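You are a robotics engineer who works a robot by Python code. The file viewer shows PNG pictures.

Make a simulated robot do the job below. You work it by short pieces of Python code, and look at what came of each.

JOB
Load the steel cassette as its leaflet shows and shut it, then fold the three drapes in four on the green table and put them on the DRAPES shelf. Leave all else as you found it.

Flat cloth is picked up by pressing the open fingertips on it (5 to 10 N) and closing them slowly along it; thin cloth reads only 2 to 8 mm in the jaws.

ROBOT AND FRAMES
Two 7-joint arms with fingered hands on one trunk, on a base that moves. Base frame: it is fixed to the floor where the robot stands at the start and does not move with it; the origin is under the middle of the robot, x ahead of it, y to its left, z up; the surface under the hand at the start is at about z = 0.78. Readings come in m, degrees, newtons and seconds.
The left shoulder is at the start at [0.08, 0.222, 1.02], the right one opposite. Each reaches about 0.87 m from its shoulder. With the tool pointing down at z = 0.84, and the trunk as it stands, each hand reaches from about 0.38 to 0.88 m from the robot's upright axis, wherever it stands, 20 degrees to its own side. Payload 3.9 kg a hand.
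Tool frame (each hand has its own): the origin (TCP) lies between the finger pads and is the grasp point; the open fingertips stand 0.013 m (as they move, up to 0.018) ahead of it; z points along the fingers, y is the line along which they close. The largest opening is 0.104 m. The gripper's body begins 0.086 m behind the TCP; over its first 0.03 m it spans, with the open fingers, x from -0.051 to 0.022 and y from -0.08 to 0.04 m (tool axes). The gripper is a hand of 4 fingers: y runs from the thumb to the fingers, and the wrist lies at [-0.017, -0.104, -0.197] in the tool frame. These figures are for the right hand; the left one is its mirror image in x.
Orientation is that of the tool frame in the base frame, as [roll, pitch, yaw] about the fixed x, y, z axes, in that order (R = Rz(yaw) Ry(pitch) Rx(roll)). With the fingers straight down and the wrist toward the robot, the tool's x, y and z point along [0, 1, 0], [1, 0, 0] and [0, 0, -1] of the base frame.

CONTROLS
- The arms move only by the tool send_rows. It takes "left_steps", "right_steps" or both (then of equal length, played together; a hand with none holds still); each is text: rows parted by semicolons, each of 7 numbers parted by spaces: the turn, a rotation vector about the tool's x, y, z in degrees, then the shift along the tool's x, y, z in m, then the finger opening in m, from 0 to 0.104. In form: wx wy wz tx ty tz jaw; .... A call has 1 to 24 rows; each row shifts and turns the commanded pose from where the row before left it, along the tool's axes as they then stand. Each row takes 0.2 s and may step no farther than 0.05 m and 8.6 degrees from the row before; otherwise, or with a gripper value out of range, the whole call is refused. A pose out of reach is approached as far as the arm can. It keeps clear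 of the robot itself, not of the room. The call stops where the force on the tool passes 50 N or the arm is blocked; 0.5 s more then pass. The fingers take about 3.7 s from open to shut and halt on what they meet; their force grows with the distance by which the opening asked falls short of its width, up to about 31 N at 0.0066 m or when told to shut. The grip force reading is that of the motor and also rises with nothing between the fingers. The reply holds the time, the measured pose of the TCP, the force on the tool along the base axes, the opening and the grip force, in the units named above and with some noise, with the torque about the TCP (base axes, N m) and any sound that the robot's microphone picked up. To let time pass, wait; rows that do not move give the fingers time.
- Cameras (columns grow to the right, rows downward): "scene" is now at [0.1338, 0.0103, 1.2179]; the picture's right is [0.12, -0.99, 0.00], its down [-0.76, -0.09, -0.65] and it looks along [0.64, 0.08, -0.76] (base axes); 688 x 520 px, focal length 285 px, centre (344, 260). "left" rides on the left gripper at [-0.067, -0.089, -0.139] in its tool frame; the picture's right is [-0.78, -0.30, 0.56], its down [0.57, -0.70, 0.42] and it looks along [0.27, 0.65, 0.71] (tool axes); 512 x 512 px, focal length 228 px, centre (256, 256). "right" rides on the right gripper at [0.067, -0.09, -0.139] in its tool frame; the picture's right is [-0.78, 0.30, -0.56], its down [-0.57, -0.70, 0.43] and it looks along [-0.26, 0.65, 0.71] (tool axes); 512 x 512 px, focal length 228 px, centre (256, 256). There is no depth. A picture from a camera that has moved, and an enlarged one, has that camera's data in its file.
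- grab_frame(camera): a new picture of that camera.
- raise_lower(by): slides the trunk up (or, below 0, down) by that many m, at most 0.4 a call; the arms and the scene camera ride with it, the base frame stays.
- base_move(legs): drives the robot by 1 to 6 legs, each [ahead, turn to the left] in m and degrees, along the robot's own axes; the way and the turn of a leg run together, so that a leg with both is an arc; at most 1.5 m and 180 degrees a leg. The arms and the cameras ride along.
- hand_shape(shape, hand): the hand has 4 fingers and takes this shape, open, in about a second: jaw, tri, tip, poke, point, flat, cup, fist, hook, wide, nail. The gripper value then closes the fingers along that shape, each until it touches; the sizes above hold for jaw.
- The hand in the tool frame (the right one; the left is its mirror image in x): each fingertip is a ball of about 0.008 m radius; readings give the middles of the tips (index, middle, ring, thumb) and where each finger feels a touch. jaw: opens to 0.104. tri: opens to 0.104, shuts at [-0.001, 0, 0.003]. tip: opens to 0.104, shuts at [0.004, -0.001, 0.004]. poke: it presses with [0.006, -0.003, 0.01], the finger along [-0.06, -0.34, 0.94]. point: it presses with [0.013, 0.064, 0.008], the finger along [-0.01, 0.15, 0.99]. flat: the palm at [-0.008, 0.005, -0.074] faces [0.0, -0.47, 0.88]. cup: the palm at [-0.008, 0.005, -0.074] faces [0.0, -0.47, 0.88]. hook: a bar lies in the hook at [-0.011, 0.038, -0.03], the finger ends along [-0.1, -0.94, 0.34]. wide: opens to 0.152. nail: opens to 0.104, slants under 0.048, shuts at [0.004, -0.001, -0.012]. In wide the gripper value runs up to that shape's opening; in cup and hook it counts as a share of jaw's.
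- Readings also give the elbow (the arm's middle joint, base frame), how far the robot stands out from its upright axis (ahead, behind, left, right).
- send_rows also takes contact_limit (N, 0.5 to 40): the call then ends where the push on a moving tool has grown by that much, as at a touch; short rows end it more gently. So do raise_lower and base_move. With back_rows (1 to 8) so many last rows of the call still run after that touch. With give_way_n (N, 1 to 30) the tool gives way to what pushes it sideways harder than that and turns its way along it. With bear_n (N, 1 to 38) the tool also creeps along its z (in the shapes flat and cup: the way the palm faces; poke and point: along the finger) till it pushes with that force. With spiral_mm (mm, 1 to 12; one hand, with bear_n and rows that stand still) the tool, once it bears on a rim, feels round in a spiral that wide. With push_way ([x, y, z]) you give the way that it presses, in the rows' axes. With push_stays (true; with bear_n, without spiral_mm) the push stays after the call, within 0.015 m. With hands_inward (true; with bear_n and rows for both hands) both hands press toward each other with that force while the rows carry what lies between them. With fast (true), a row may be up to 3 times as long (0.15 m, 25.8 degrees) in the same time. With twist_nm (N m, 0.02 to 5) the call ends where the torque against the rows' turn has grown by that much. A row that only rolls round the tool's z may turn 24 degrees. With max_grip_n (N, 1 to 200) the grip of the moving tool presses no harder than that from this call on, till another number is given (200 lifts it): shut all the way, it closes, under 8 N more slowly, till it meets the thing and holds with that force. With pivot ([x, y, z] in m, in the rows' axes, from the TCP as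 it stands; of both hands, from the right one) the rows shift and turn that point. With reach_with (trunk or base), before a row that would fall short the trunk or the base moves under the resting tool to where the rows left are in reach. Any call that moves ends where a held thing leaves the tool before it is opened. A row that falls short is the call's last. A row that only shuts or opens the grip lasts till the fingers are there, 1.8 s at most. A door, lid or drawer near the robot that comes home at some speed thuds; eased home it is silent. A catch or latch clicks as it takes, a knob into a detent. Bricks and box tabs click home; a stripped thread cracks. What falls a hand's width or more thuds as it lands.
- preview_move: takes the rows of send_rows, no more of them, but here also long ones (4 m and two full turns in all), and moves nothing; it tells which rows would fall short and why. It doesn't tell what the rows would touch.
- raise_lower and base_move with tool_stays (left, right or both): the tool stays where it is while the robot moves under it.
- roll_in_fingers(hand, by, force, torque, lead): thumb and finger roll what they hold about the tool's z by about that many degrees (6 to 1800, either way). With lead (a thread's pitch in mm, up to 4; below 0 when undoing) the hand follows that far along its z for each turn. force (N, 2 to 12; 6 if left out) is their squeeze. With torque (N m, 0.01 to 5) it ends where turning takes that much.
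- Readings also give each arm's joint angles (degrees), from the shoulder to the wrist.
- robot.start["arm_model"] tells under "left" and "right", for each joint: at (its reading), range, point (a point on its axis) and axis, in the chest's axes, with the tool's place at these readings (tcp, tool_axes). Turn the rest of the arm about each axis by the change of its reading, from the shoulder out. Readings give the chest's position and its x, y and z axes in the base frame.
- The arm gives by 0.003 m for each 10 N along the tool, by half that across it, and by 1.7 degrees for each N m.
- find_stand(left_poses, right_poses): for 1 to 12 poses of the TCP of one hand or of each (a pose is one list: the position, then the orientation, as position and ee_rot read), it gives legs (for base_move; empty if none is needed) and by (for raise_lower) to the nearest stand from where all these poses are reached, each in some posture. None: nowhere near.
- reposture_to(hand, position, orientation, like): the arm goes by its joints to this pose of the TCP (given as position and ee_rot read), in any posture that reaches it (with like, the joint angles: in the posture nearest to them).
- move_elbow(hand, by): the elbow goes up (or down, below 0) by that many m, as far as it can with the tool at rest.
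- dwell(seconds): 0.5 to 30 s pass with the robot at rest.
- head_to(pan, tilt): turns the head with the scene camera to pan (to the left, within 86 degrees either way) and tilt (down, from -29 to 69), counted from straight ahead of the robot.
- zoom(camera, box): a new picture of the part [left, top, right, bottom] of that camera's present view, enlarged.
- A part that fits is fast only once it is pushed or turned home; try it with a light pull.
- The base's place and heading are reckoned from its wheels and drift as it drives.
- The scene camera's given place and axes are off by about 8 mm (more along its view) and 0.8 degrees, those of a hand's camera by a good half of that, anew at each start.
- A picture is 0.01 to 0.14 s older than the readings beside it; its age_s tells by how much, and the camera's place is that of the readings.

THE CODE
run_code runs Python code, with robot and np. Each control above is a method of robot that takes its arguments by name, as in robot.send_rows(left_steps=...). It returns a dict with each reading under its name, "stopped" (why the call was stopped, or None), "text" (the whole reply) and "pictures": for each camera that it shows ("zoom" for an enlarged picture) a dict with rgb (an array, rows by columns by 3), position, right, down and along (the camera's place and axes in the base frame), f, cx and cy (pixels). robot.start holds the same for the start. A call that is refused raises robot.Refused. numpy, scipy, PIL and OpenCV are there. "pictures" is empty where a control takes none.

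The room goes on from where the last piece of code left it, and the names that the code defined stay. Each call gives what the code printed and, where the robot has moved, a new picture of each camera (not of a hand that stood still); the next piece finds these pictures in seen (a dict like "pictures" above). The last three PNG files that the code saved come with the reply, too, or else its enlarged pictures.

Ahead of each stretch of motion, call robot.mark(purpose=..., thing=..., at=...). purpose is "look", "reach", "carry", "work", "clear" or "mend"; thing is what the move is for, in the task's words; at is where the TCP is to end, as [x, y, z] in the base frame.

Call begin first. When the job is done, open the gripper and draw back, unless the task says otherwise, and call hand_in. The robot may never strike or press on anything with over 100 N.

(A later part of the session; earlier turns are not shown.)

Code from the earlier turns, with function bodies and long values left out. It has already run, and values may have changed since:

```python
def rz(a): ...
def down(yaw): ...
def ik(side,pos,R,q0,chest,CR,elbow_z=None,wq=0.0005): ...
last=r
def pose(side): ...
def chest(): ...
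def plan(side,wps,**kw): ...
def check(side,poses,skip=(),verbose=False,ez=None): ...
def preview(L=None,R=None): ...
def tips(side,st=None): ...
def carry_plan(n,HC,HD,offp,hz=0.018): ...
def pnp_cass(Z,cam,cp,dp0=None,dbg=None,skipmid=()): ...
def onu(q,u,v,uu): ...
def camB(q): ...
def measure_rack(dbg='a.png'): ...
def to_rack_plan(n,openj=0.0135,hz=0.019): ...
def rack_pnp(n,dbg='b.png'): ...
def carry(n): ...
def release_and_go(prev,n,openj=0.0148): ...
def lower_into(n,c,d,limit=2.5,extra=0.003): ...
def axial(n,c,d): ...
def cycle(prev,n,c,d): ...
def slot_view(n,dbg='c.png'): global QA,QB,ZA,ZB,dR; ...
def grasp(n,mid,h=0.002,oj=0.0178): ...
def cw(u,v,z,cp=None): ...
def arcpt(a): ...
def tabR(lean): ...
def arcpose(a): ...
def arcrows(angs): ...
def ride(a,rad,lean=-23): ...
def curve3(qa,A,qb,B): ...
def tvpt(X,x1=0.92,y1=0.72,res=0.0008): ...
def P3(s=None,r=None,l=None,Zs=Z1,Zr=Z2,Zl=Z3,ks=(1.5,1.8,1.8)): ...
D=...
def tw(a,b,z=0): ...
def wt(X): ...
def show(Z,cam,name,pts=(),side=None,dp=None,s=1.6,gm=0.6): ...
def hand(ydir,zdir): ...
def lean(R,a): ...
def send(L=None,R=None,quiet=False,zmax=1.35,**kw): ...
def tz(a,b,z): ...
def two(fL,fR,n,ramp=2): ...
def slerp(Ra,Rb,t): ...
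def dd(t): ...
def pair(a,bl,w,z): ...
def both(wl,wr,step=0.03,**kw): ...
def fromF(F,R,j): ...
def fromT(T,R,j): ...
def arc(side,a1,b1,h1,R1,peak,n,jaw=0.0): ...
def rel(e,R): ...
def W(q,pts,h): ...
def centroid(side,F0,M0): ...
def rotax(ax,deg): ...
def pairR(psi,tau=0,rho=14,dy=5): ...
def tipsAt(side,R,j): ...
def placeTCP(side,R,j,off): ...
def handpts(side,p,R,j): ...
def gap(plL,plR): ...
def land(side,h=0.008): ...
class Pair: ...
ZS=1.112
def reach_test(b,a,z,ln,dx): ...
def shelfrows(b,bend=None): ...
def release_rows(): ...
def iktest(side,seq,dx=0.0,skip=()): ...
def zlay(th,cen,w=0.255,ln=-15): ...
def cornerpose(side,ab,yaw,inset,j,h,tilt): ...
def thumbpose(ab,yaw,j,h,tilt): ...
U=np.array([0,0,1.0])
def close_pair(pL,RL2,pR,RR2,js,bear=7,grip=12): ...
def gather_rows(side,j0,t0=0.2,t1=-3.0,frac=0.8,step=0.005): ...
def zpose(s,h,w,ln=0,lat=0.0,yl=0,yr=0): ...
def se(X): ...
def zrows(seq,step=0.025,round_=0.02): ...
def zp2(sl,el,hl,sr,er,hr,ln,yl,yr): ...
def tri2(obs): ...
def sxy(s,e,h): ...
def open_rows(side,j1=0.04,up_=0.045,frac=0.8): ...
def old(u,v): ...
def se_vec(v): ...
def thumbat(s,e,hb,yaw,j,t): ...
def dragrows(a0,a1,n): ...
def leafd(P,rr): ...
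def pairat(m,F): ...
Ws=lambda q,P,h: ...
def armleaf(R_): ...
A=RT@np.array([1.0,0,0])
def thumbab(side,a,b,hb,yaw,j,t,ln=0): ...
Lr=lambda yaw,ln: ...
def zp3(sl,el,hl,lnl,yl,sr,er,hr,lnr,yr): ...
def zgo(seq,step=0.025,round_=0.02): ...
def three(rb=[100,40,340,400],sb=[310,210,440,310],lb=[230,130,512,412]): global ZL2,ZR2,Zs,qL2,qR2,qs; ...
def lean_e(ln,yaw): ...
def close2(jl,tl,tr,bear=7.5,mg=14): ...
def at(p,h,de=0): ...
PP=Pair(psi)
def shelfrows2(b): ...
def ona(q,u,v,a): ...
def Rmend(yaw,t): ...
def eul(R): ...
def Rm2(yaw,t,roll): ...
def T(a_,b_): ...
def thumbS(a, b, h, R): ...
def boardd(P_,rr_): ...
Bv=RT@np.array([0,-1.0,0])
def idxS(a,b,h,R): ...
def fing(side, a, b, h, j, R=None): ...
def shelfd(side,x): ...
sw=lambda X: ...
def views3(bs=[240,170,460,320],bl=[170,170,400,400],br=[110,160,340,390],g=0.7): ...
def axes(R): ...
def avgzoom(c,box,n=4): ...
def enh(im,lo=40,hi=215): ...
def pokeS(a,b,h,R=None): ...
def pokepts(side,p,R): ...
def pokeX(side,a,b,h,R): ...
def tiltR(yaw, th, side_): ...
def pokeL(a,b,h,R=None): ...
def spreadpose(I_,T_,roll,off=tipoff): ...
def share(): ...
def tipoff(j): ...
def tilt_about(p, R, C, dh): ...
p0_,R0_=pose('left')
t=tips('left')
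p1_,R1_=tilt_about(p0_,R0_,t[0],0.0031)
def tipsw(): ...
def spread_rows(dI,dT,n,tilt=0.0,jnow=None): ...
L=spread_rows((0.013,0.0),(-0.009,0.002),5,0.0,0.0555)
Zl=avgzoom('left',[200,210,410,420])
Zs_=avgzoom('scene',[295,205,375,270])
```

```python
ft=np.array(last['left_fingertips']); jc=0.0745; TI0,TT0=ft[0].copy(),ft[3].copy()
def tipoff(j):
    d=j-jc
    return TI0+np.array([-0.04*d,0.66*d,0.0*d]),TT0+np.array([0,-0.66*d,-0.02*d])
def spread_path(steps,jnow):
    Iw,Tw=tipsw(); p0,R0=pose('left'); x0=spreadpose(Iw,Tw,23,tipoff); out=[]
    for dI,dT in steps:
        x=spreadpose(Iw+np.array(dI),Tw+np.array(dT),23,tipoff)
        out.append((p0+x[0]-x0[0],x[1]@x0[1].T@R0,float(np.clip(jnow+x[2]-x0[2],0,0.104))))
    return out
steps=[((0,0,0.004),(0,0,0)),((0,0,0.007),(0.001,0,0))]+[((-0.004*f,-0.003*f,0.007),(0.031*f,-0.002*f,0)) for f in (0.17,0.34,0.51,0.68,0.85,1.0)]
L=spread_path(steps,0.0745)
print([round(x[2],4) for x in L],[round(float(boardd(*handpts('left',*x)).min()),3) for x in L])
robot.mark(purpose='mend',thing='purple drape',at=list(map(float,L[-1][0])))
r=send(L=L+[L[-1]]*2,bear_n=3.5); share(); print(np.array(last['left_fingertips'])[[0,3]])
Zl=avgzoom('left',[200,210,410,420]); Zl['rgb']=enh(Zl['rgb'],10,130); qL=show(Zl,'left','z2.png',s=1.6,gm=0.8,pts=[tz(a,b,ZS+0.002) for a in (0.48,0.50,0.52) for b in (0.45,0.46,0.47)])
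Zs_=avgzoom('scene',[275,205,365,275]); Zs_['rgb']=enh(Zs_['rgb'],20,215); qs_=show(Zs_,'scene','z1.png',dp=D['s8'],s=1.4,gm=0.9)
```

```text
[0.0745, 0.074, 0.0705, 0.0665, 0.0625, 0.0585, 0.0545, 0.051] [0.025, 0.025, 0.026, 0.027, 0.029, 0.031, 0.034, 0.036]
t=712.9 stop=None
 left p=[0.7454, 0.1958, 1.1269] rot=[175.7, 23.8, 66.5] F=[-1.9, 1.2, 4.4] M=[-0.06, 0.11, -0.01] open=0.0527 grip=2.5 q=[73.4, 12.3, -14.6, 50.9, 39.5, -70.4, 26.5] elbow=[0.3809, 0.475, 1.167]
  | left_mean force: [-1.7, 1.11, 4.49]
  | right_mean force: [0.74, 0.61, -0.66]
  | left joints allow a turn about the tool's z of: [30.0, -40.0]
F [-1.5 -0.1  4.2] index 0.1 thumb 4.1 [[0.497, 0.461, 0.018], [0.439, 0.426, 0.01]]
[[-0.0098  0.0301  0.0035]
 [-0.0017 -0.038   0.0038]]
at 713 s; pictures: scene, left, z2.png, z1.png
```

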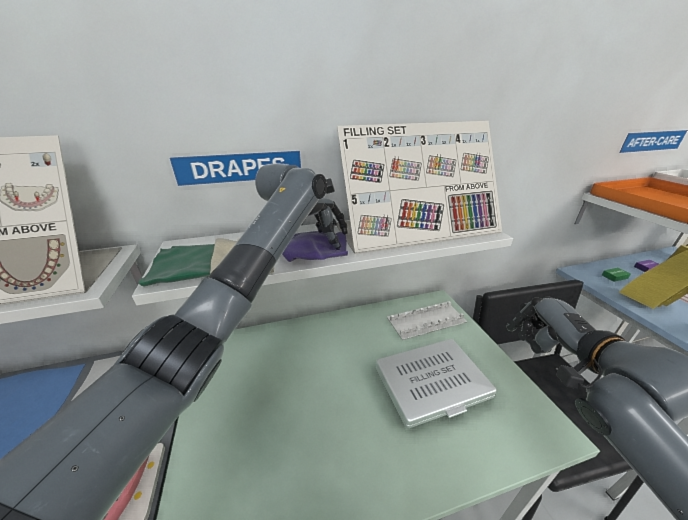

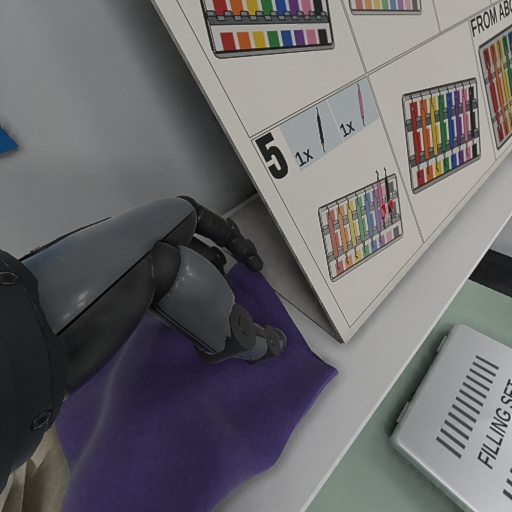

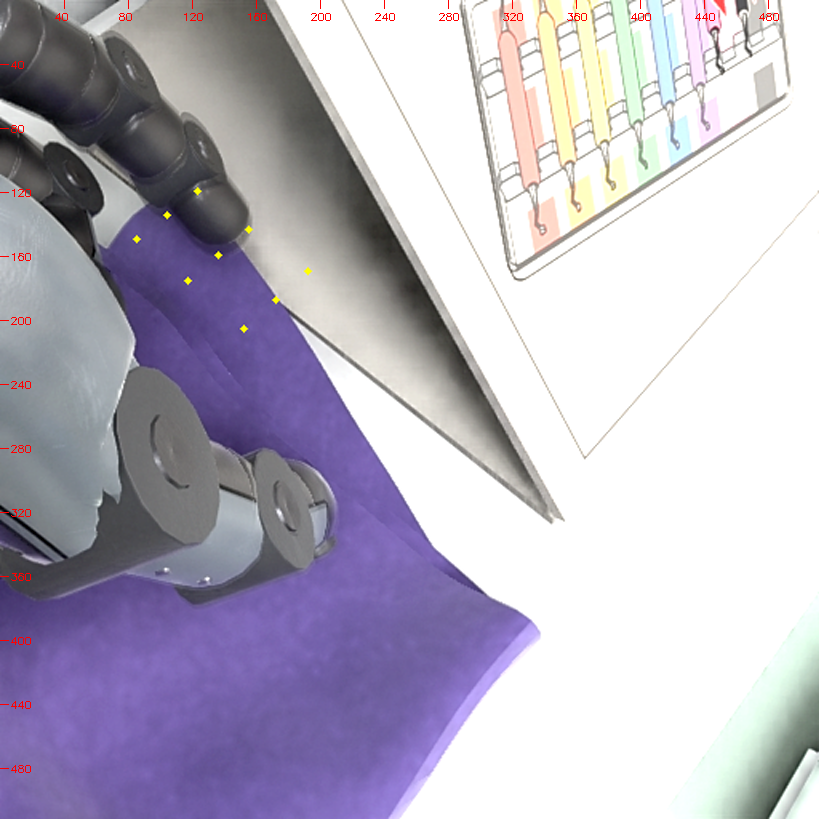

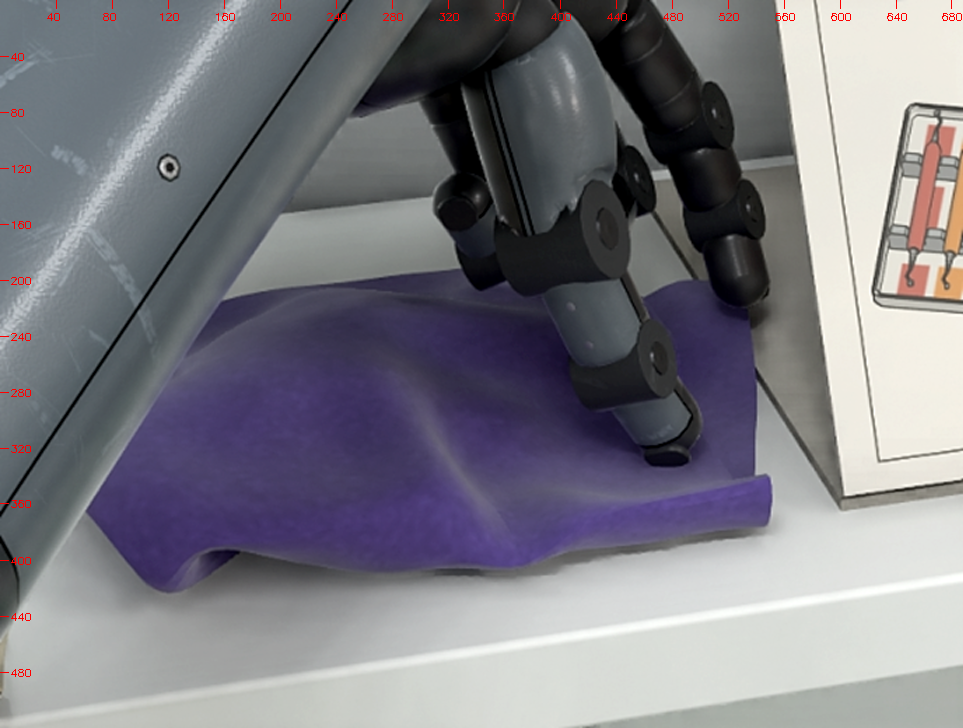

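```python
ft=np.array(last['left_fingertips']); jc=0.051; TI0,TT0=ft[0].copy(),ft[3].copy()
steps=[((0.001,0,-0.003),(0,0,0.001)),((0.002,0,-0.0055),(0,0.001,0.003)),((0.002,0,-0.0065),(0,0.002,0.0045)),((0.002,0,-0.007),(0,0.002,0.005))]
L=spread_path(steps,0.051); L=[(p,R,0.051) for p,R,j in L]
robot.mark(purpose='mend',thing='purple drape',at=list(map(float,L[-1][0])))
r=send(L=L+[L[-1]]*2,bear_n=5); share(); print(np.array(last['left_fingertips'])[[0,3]]); print(tipsw())
```

```text
t=714.5 stop=None
 left p=[0.7473, 0.194, 1.1257] rot=[-174.4, 23.1, 72.2] F=[-1.6, 0.0, 5.6] M=[-0.28, -0.22, -0.04] open=0.0499 grip=0.0 q=[89.3, 9.9, -17.2, 23.6, 46.3, -69.7, 22.8] elbow=[0.375, 0.4379, 1.2451]
  | left_mean force: [-0.97, 0.34, 5.6]
  | left_touch: [[-0.0057, 0.0339, 0.0115], -, -, -]
  | right_mean force: [0.71, 0.6, -0.7]
  | left joints allow a turn about the tool's z of: [10.0, -10.0]
F [-1.2 -1.3  5.4] index 6.2 thumb -0.8 [[0.502, 0.462, 0.011], [0.444, 0.428, 0.015]]
[[-0.0094  0.0324  0.0039]
 [ 0.     -0.0342  0.0022]]
[array([0.5016, 0.4625, 0.0109]), array([0.444 , 0.4279, 0.0148])]
at 715 s; pictures: scene, left
```

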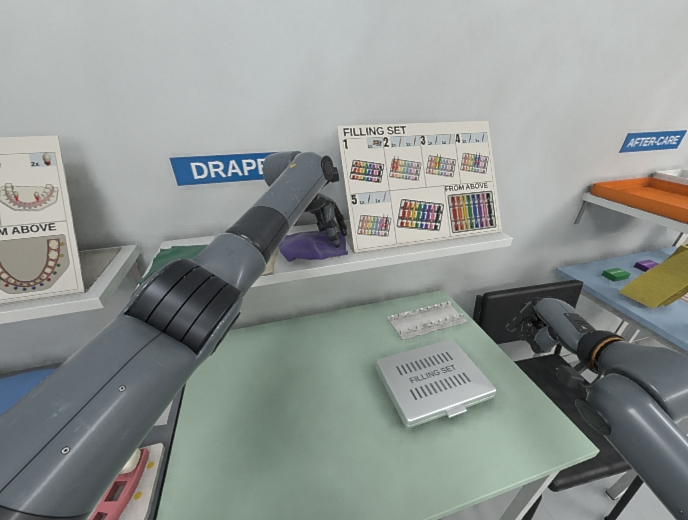

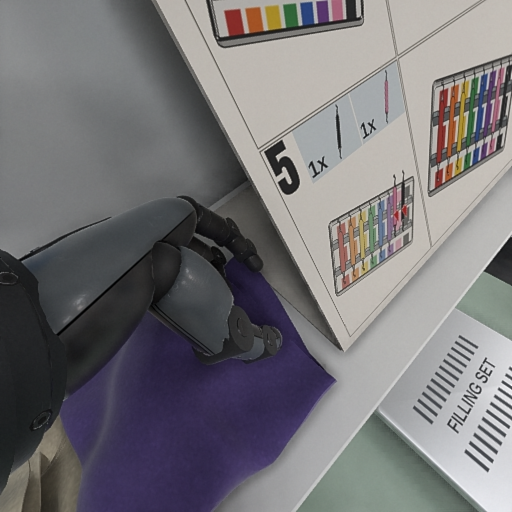

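```python
ft=np.array(last['left_fingertips']); jc=0.051; TI0,TT0=ft[0].copy(),ft[3].copy()
def tipoff(j):
    d=j-jc
    return TI0+np.array([-0.05*d,0.60*d,0.0*d]),TT0+np.array([0,-0.68*d,-0.01*d])
steps=[((0,0,0),(-0.042*f,0.004*f,-0.0012*min(1,3*f))) for f in np.arange(1,9)/8]
L=spread_path(steps,0.051)
print([round(x[2],4) for x in L],[round(float(boardd(*handpts('left',*x)).min()),3) for x in L])
robot.mark(purpose='mend',thing='purple drape',at=list(map(float,L[-1][0])))
r=send(L=L+[L[-1]]*2,bear_n=5); share(); print(np.array(last['left_fingertips'])[[0,3]]); print(tipsw())
Zl=avgzoom('left',[190,200,410,430]); Zl['rgb']=enh(Zl['rgb'],10,130); qL=show(Zl,'left','z2.png',s=1.6,gm=0.8)
Zs_=avgzoom('scene',[275,205,365,275]); Zs_['rgb']=enh(Zs_['rgb'],20,215); qs_=show(Zs_,'scene','z1.png',dp=D['s8'],s=1.4,gm=0.9)
```

```text
[0.0545, 0.058, 0.0615, 0.065, 0.0685, 0.0725, 0.076, 0.08] [0.031, 0.028, 0.026, 0.025, 0.023, 0.023, 0.022, 0.023]
t=717.0 stop=None
 left p=[0.7277, 0.1923, 1.1249] rot=[-177.0, 23.3, 83.4] F=[1.5, 1.1, 5.9] M=[-0.25, -0.34, -0.02] open=0.074 grip=4.4 q=[72.1, 9.9, -16.6, 55.7, 29.1, -78.3, 45.7] elbow=[0.376, 0.4662, 1.157]
  | left_mean force: [0.51, 1.17, 4.44]
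  | left_touch: [[-0.006, 0.0455, 0.0131], -, -, -]
  | right_mean force: [0.69, 0.71, -0.64]
  | left joints allow a turn about the tool's z of: [60.0, -40.0]
F [ 1.9 -0.2  5.7] index 6.4 thumb -0.7 [[0.495, 0.461, 0.01], [0.421, 0.437, 0.011]]
[[-0.0111  0.042   0.0062]
 [-0.0014 -0.0349  0.0041]]
[array([0.495 , 0.4614, 0.0096]), array([0.4213, 0.4375, 0.0114])]
at 717 s; pictures: scene, left, z2.png, z1.png
```

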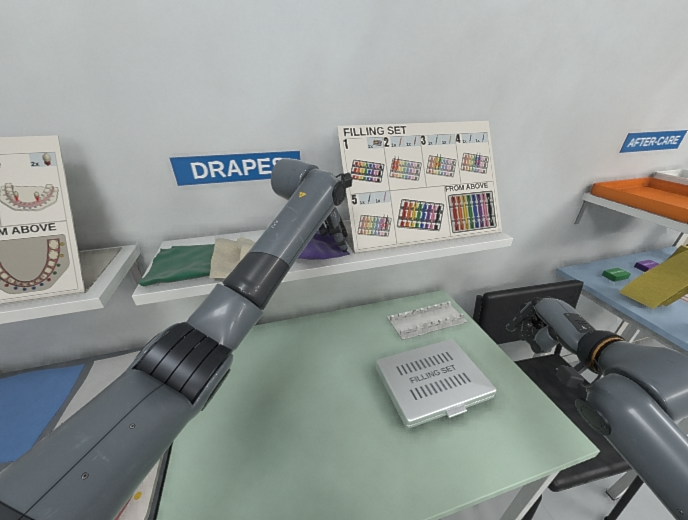

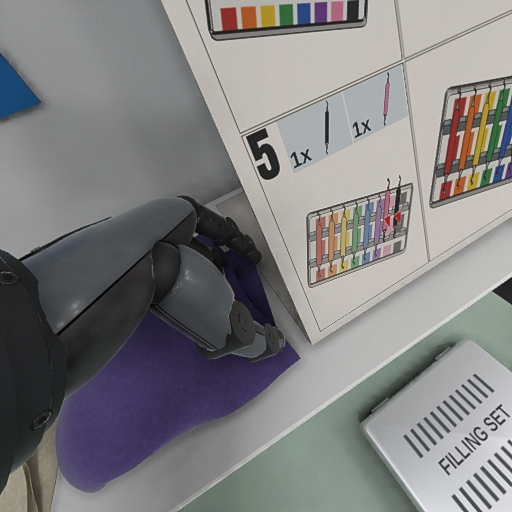

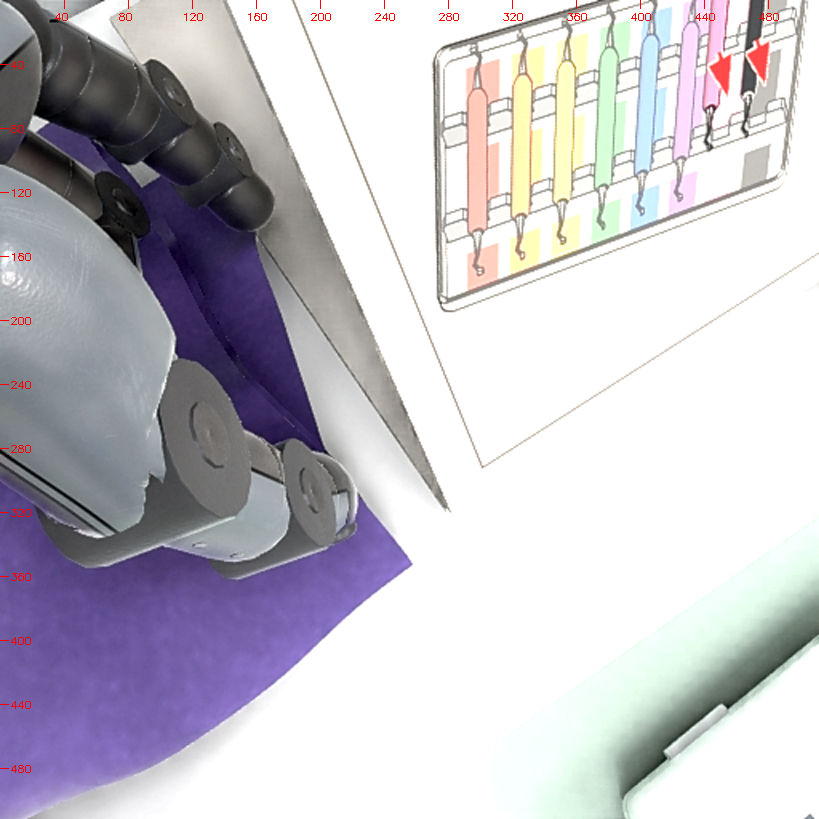

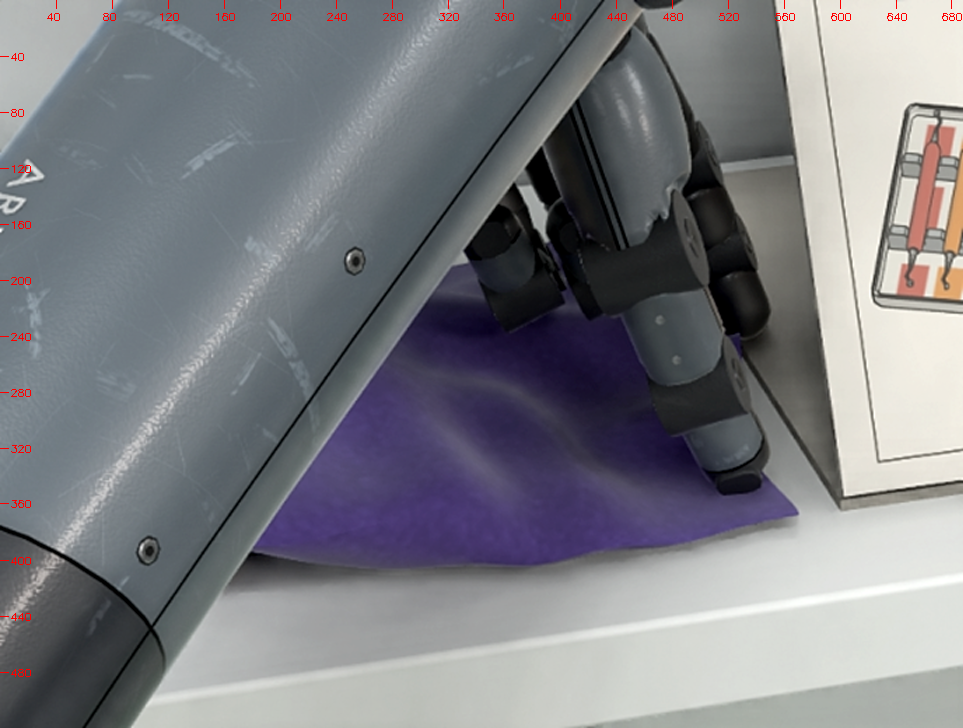

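```python
print('fold end',Ws(qL,[(258,353)],0.0),Ws(qs_,[(570,368)],0.003),'lower',Ws(qL,[(88,116),(150,135),(165,160)],0.001),'top',Ws(qL,[(25,80),(62,88)],0.0))
Zl=avgzoom('left',[185,215,285,315],n=8); Zl['rgb']=enh(Zl['rgb'],5,90); qL=show(Zl,'left','z2.png',s=1.8,gm=0.8,pts=[tz(a,b,ZS+0.001) for a in (0.48,0.50,0.52,0.54,0.56) for b in (0.44,0.46)])
print(last['text'])
```

```text
fold end [[0.404, 0.448]] [[0.404, 0.454]] lower [[0.525, 0.441], [0.498, 0.459], [0.483, 0.458]] top [[0.566, 0.424], [0.549, 0.437]]
t: 717.0
left_position: [0.7277, 0.1923, 1.1249]
left_ee_rot: [-177.0, 23.3, 83.4]
left_force: [1.5, 1.1, 5.9]
left_mean force: [0.51, 1.17, 4.44]
left_moment: [-0.25, -0.34, -0.02]
left_opening: 0.074
left_grip_force: 4.4
left_shape: tip
left_fingertips: [[-0.0111, 0.042, 0.0062], [0.0109, -0.0032, -0.0489], [0.0302, -0.007, -0.0588], [-0.0014, -0.0349, 0.0041]]
left_touch: [[-0.006, 0.0455, 0.0131], -, -, -]
left_joint angles: [72.1, 9.9, -16.6, 55.7, 29.1, -78.3, 45.7]
left_elbow: [0.376, 0.4662, 1.157]
right_position: [0.4375, -0.1052, 1.0424]
right_ee_rot: [144.3, -10.8, 81.1]
right_force: [0.7, 0.6, -0.7]
right_mean force: [0.69, 0.71, -0.64]
right_moment: [-0.02, -0.03, -0.11]
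right_opening: 0.0
right_grip_force: 0.0
right_shape: poke
right_fingertips: [[0.0073, -0.0001, 0.0031], [-0.0109, -0.0031, -0.0448], [-0.03, -0.0073, -0.0529], [0.0074, -0.0046, -0.0399]]
right_joint angles: [-11.8, 48.5, 6.6, 128.2, 31.5, -37.6, 32.3]
right_elbow: [-0.095, -0.071, 1.025]
left joints allow a turn about the tool's z of: [60.0, -40.0]
trunk travel left (down, up): [-0.667, 0.273]
robot x, y, heading: [-0.0303, 0.3678, -14.2]
stands out: [0.83, 0.24, 0.29, 0.52]
chest position: [-0.0313, 0.3682, 1.2148]
chest axes: [[0.97, -0.2432, 0.0006], [0.2432, 0.97, 0.0001], [-0.0006, 0.0, 1.0]]
head pan, tilt: [0.1, 29.9]
at 717 s; pictures: z2.png
```

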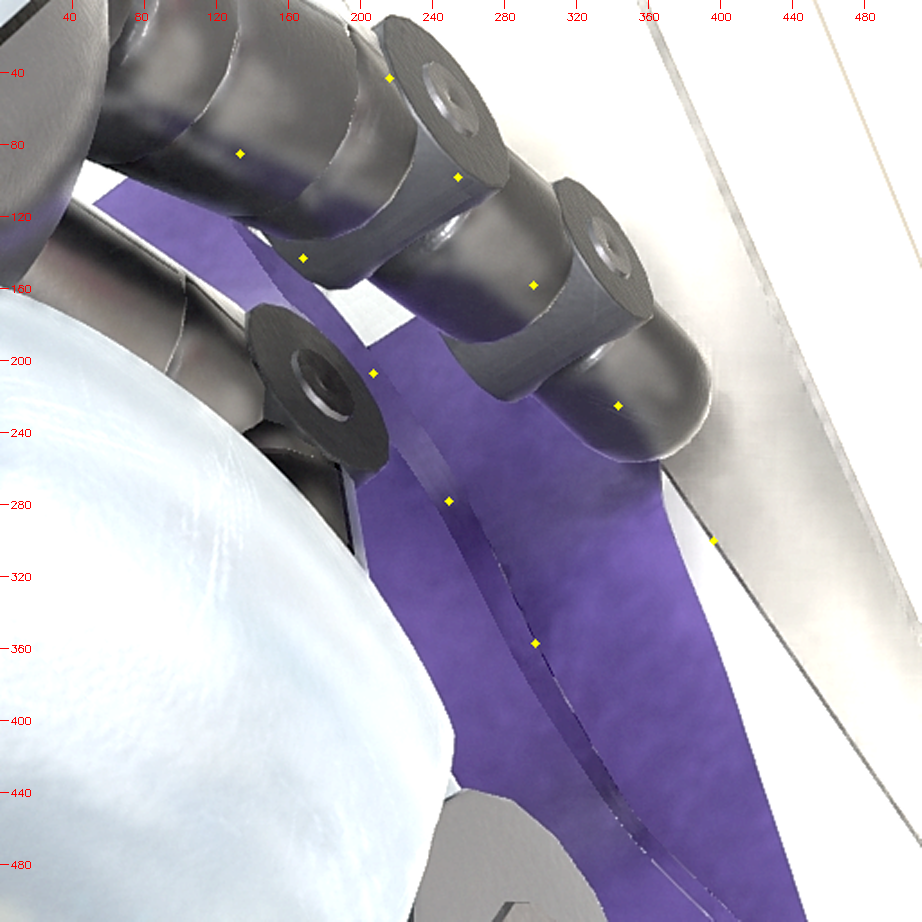

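```python
p0_,R0_=pose('left')
L=[(p0_-A*0.004*f,R0_,0.08+0.024*f) for f in (0.2,0.4,0.6,0.8,1.0)]
robot.mark(purpose='mend',thing='purple drape',at=list(map(float,L[-1][0])))
r=send(L=L+[L[-1]]*3,bear_n=4); share(); print(np.array(last['left_fingertips'])[[0,3]]); print(tipsw())
Zl=avgzoom('left',[170,190,400,420]); Zl['rgb']=enh(Zl['rgb'],10,130); qL=show(Zl,'left','z2.png',s=1.6,gm=0.8,pts=[tz(a,b,ZS+0.001) for a in (0.38,0.40,0.52,0.54,0.56) for b in (0.44,0.46)])
Zs_=avgzoom('scene',[275,205,365,275]); Zs_['rgb']=enh(Zs_['rgb'],20,215); qs_=show(Zs_,'scene','z1.png',dp=D['s8'],s=1.4,gm=0.9)
```

```text
t=724.4 stop=None
 left p=[0.7227, 0.192, 1.122] rot=[-176.7, 23.3, 83.4] F=[0.1, 1.2, 3.8] M=[-0.21, -0.29, -0.02] open=0.0961 grip=0.0 q=[71.0, 9.8, -16.6, 57.7, 28.6, -79.2, 46.3] elbow=[0.3741, 0.4672, 1.1511]
  | left_mean force: [0.17, 1.22, 3.85]
  | right_mean force: [0.61, 0.71, -0.73]
  | left joints allow a turn about the tool's z of: [60.0, -40.0]
F [ 0.5 -0.1  3.6] index 4.0 thumb -0.4 [[0.506, 0.465, 0.009], [0.392, 0.43, 0.012]]
[[-0.0123  0.0585  0.0031]
 [-0.0003 -0.0604  0.0009]]
[array([0.5063, 0.4646, 0.0089]), array([0.3918, 0.4304, 0.0125])]
at 726 s; pictures: scene, left, z2.png, z1.png
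```

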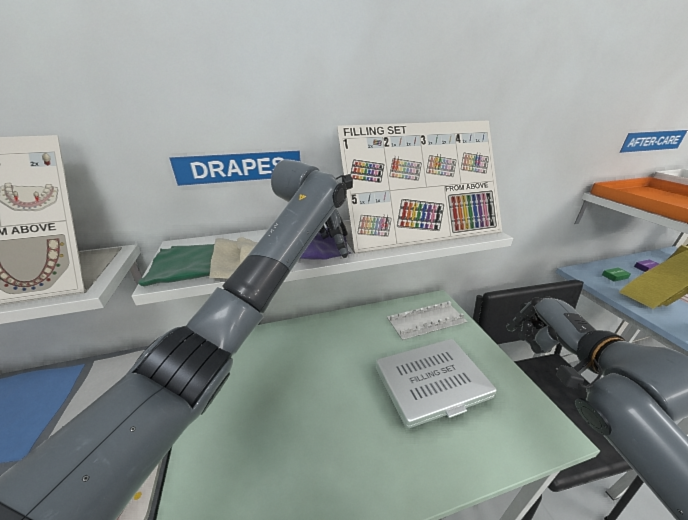

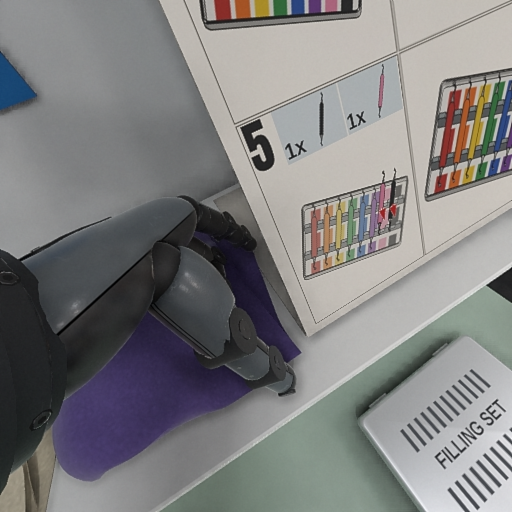

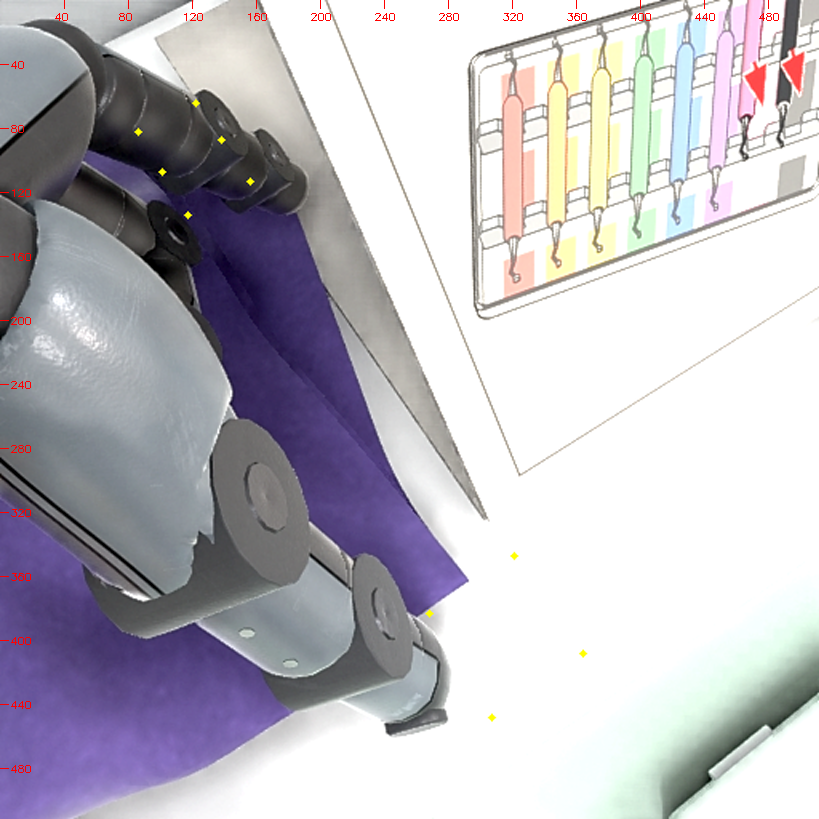

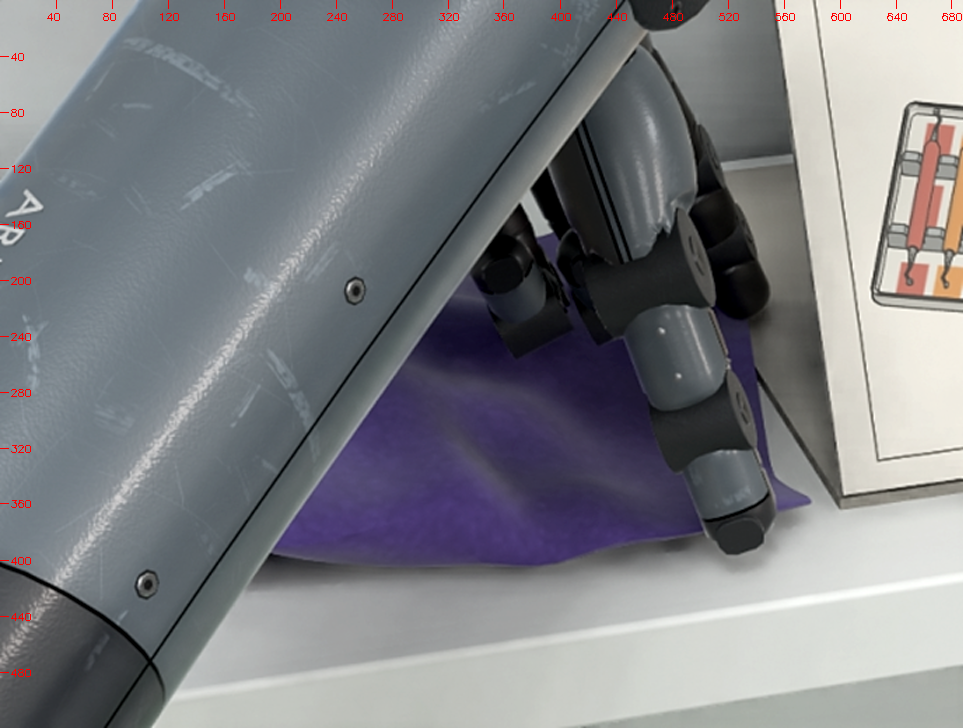

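```python
p0_,R0_=pose('left')
Rv=rz(-18)@lean(down(93),-10)@PP.RL
L=[(p0_+U*0.006,R0_,0.104),(p0_+U*0.018-Bv*0.004,R0_,0.104),(p0_+U*0.036-Bv*0.014+A*0.003,slerp(R0_,Rv,0.2),0.104),(p0_+U*0.054-Bv*0.028+A*0.008,slerp(R0_,Rv,0.45),0.104),(p0_+U*0.068-Bv*0.042+A*0.012,slerp(R0_,Rv,0.75),0.104),(p0_+U*0.075-Bv*0.05+A*0.014,Rv,0.104)]
print([round(float(boardd(*handpts('left',*x)).min()),3) for x in L],[round(float(shelfd('left',x).min()),3) for x in L])
robot.mark(purpose='clear',thing='purple drape',at=list(map(float,L[-1][0])))
r=send(L=L)
Zl=avgzoom('left',[220,220,400,400],n=6); Zl['rgb']=enh(Zl['rgb'],10,130); qL=show(Zl,'left','z2.png',s=1.8,gm=0.8)
Zs_=avgzoom('scene',[275,205,365,275]); Zs_['rgb']=enh(Zs_['rgb'],20,215); qs_=show(Zs_,'scene','z1.png',dp=D['s8'],s=1.5,gm=0.9)
```

```text
[0.032, 0.032, 0.036, 0.046, 0.046, 0.046] [-0.003, 0.009, 0.031, 0.046, 0.054, 0.056]
t=727.4 stop=None
 left p=[0.7345, 0.2428, 1.1958] rot=[163.3, 16.4, 66.3] F=[-0.6, 1.1, 0.1] M=[-0.06, -0.08, -0.06] open=0.0961 grip=0.1 q=[65.3, 20.2, -17.6, 75.7, 31.7, -74.1, 33.4] elbow=[0.3831, 0.5261, 1.1379]
  | left joints allow a turn about the tool's z of: [70.0, -80.0]
at 729 s; pictures: scene, left, z2.png, z1.png
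```

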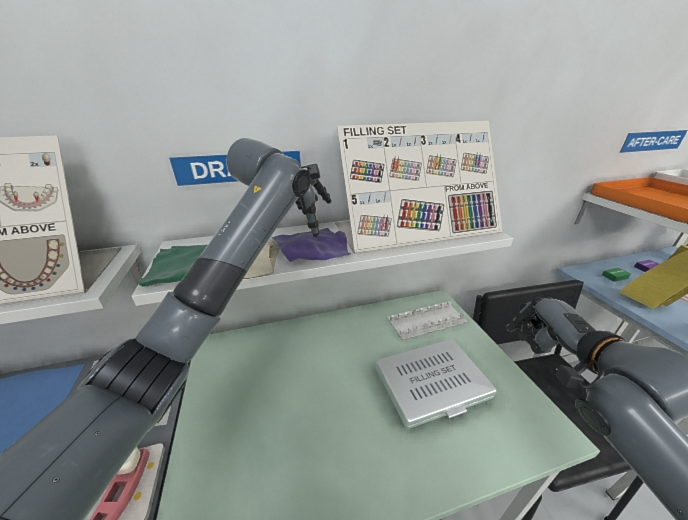

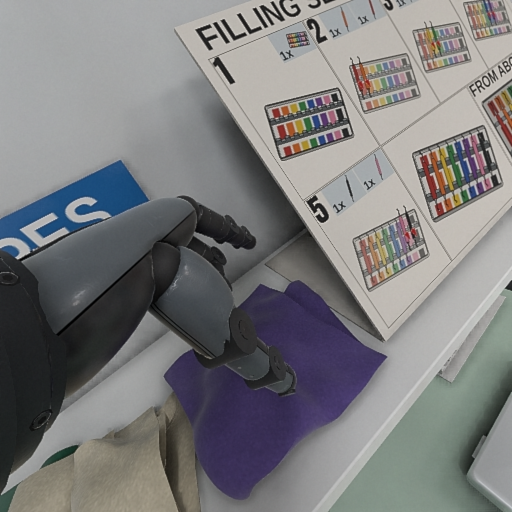

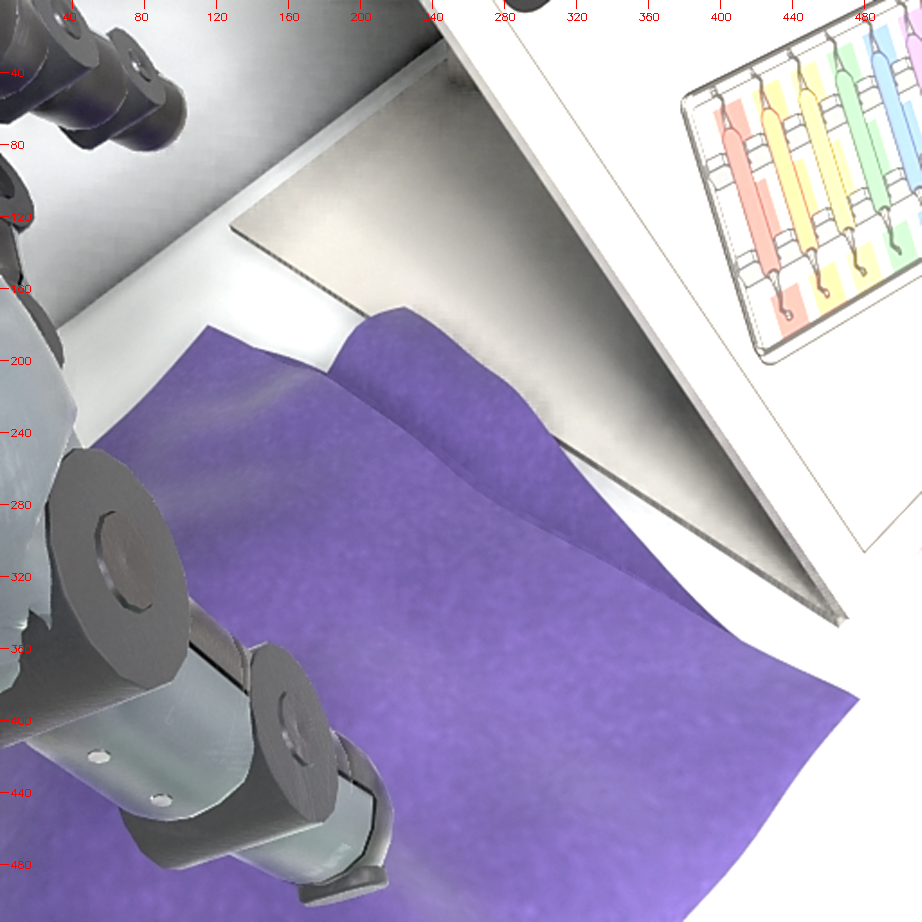

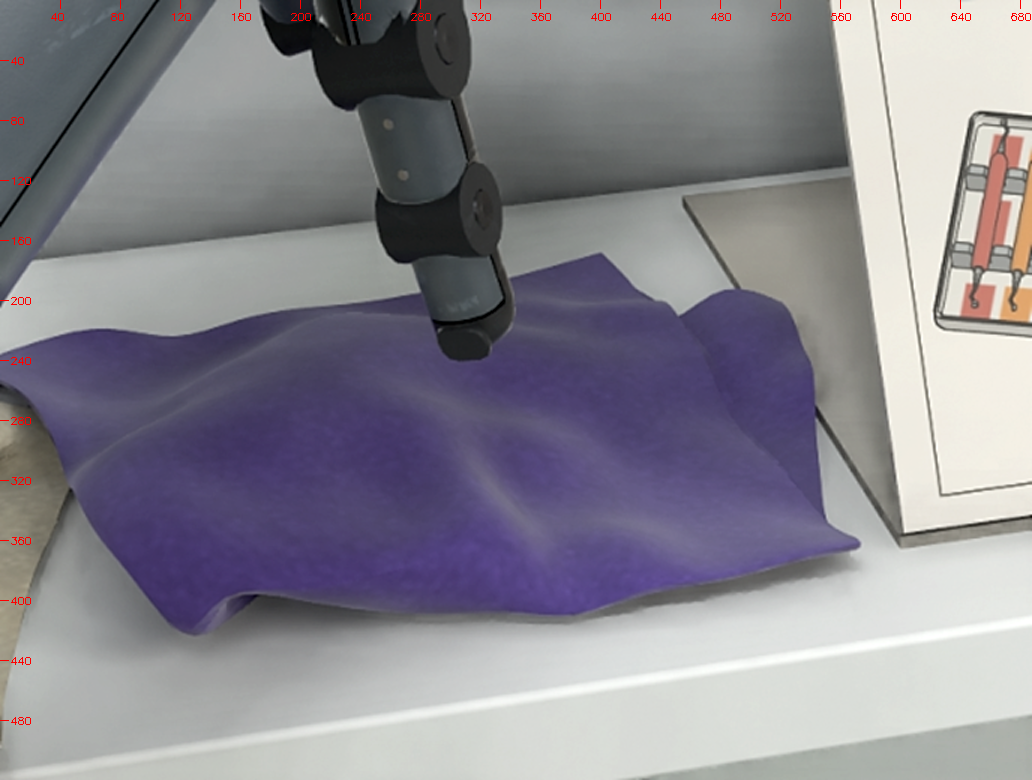

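```python
for h in (-0.002,0.001):
    c=Ws(qL,[(116,180),(150,196)],h)+Ws(qL,[(226,170),(205,176)],h+0.005); print(h,c,np.hypot(*(np.array(c[0])-c[2])).round(3))
print('plate',Ws(qL,[(128,126),(467,343)],0.001),'fold end',Ws(qL,[(477,388)],0.002))
print('scene',Ws(qs_,[(401,169)],0.003),Ws(qs_,[(490,193),(522,203)],0.012),'near right',Ws(qs_,[(573,362)],0.004),'near left',Ws(qs_,[(130,422)],0.002))
print(T((qL,116,180),(qs_,401,169)),T((qL,226,170),(qs_,522,203)),T((qL,208,175),(qs_,490,193)))
Zl=avgzoom('left',[250,262,320,332],n=8); Zl['rgb']=enh(Zl['rgb'],20,120); qL2=show(Zl,'left','z2.png',s=1.8,gm=0.9)
Zs2_=avgzoom('scene',[322,222,352,246],n=8); Zs2_['rgb']=enh(Zs2_['rgb'],20,180); qs2_=show(Zs2_,'scene','z1.png',dp=D['s8'],s=1.4,gm=0.9)
```

```text
-0.002 [[0.573, 0.434], [0.549, 0.438], [0.526, 0.468], [0.532, 0.46]] 0.058
0.001 [[0.57, 0.433], [0.546, 0.437], [0.523, 0.466], [0.529, 0.458]] 0.057
plate [[0.598, 0.461], [0.409, 0.461]] fold end [[0.399, 0.45]]
scene [[0.57, 0.438]] [[0.52, 0.46], [0.509, 0.469]] near right [[0.406, 0.456]] near left [[0.413, 0.314]]
([0.566, 0.435, 0.004], [0.0028, 0.0028]) ([0.529, 0.472, 0.001], [0.0028, 0.0028]) ([0.526, 0.46, 0.009], [0.0016, 0.0016])
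at 733 s; pictures: z2.png, z1.png
```

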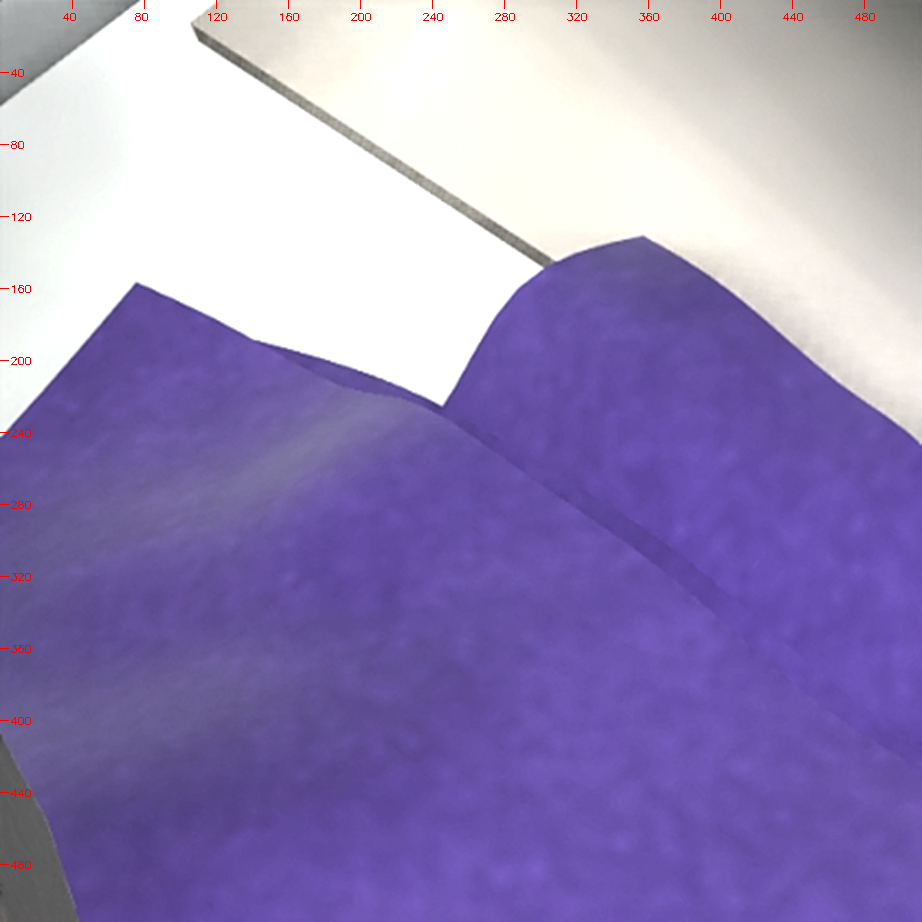

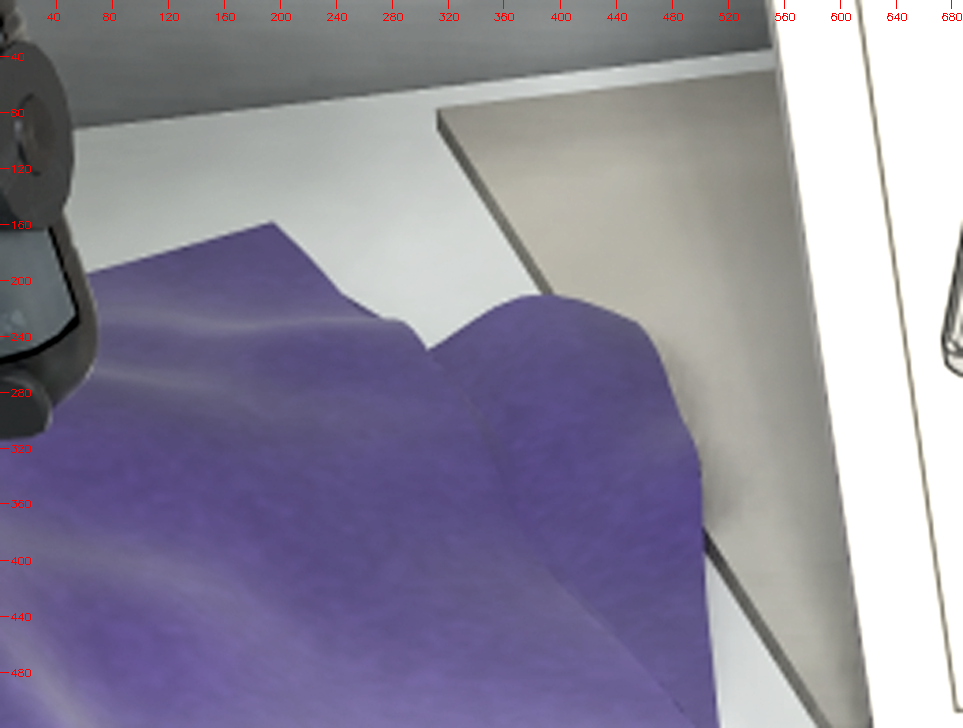

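```python
print('top edge',Ws(qL,[(182,207),(230,240),(270,276),(330,308)],0.005),'lower edge',Ws(qL,[(226,170),(255,190),(285,216),(310,245),(350,295)],0.003),'far edge',Ws(qL,[(116,180),(85,218),(52,248)],0.0))
def tipoff(j):
    return np.array([-0.0085-0.036*j,np.interp(j,[0,0.051,0.0745,0.104],[0.008,0.0324,0.045,0.0585]),np.interp(j,[0,0.051,0.0745,0.104],[0.004,0.0039,0.0041,0.0035])]),np.array([0,-np.interp(j,[0,0.051,0.0745,0.104],[0.009,0.0342,0.047,0.0604]),np.interp(j,[0,0.051,0.0745,0.104],[0.003,0.0025,0.0022,0.001])])
ch,CR=chest()
for roll in (23,28,33):
    q=np.array(last['left_joint angles'],float)
    for I_,T_ in [((0.560,0.426,0.03),(0.480,0.454,0.035)),((0.560,0.426,0.007),(0.480,0.454,0.011)),((0.530,0.450,0.007),(0.480,0.454,0.011))]:
        x=spreadpose(I_,T_,roll,tipoff); P_,r_=handpts('left',*x); d=boardd(P_,r_)
        q,e,_a=ik('left',x[0],x[1],q,ch,CR)
        print(roll,round(x[2],3),axes(x[1])[1:],'board',round(float(d.min()),3),int(d.argmin()),q.round(0),round(e,3),'maxa',round(max(wt(X)[0]+r for X,r in zip(P_,r_)),3),'ring low',round(float((x[0]+x[1]@np.array([0.036,0.026,-0.04]))[2]-0.013-ZS),3))
```

```text
top edge [[0.524, 0.44], [0.494, 0.441], [0.47, 0.439], [0.445, 0.442]] lower edge [[0.526, 0.468], [0.507, 0.467], [0.487, 0.464], [0.47, 0.459], [0.445, 0.451]] far edge [[0.571, 0.433], [0.564, 0.409], [0.562, 0.388]]
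23 0.068 [(0.89, -0.45, -0.09), (0.1, 0.38, -0.92)] board 0.008 13 [103.  11. -97.  21.  90. -63.  88.] 0.002 maxa 0.585 ring low 0.041
23 0.067 [(0.89, -0.45, -0.08), (0.11, 0.38, -0.92)] board 0.011 13 [101.  10. -99.  21.  90. -62.  89.] 0.0 maxa 0.585 ring low 0.018
23 0.034 [(0.96, -0.26, -0.13), (-0.02, 0.39, -0.92)] board 0.007 13 [101.  11. -90.  21.  90. -61.  75.] 0.0 maxa 0.571 ring low 0.017
28 0.068 [(0.89, -0.44, -0.1), (0.13, 0.45, -0.88)] board 0.011 12 [ 89.   7. -31.  26.  25. -72.  84.] 0.0 maxa 0.584 ring low 0.036
28 0.067 [(0.89, -0.44, -0.09), (0.14, 0.45, -0.88)] board 0.015 13 [ 85.   8. -32.  31.  23. -71.  86.] 0.0 maxa 0.583 ring low 0.013
28 0.034 [(0.95, -0.26, -0.15), (-0.01, 0.47, -0.88)] board 0.012 13 [ 86.   8. -29.  30.  31. -70.  73.] 0.0 maxa 0.57 ring low 0.012
33 0.068 [(0.89, -0.44, -0.11), (0.15, 0.52, -0.84)] board 0.012 12 [ 81.   8. -25.  38.  18. -73.  87.] 0.0 maxa 0.582 ring low 0.031
33 0.067 [(0.89, -0.44, -0.1), (0.16, 0.52, -0.84)] board 0.019 13 [ 78.   8. -25.  41.  17. -72.  88.] 0.0 maxa 0.582 ring low 0.007
33 0.034 [(0.95, -0.25, -0.16), (0.0, 0.55, -0.84)] board 0.017 13 [ 80.   9. -22.  39.  26. -71.  74.] 0.0 maxa 0.57 ring low 0.007
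at 733 s; pictures: none, as the robot has not moved
```

```python
ROLL=31
x1=spreadpose((0.560,0.426,0.026),(0.481,0.452,0.031),ROLL,tipoff)
p0_,R0_=pose('left')
mid=(0.35*p0_+0.65*x1[0]+U*0.008-Bv*0.018,slerp(R0_,x1[1],0.75),0.08)
L=plan('left',[mid,x1],n=13)
print([round(float(boardd(*handpts('left',*x)).min()),3) for x in L],[round(x[2],3) for x in L])
print([round(float(min(X[2] for X in x[0]+np.array(tipoff(x[2]))@x[1].T)-ZS),3) for x in L])
w=check('left',L); preview(L=L)
```

```text
[0.05, 0.055, 0.063, 0.069, 0.063, 0.057, 0.051, 0.047, 0.041, 0.035, 0.022, 0.016, 0.015] [0.103, 0.101, 0.098, 0.095, 0.092, 0.089, 0.087, 0.084, 0.081, 0.076, 0.071, 0.068, 0.066]
[0.066, 0.065, 0.063, 0.061, 0.06, 0.059, 0.057, 0.056, 0.053, 0.047, 0.037, 0.03, 0.026]
end q [ 83.   7. -22.  34.  16. -72.  83.] {'table': (0.293, 'elbow', 0), 'shelf': (0.025, 'hand', 12), 'shelf2': (0.215, 'elbow', 0), 'wall': (0.049, 'hand', 12), 'cass': (0.385, 'hand', 12), 'model': (0.25, 'elbow', 0), 'leaflet': (-0.011, 'cam', 12), 'leaflet2': (0.278, 'elbow', 0)}
every row is in reach
left fingertips at the last pose, as now bent (base frame): [[0.846, 0.221, 1.137], [0.775, 0.233, 1.174], [0.761, 0.249, 1.172], [0.737, 0.175, 1.146]]
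at 735 s; pictures: scene
```

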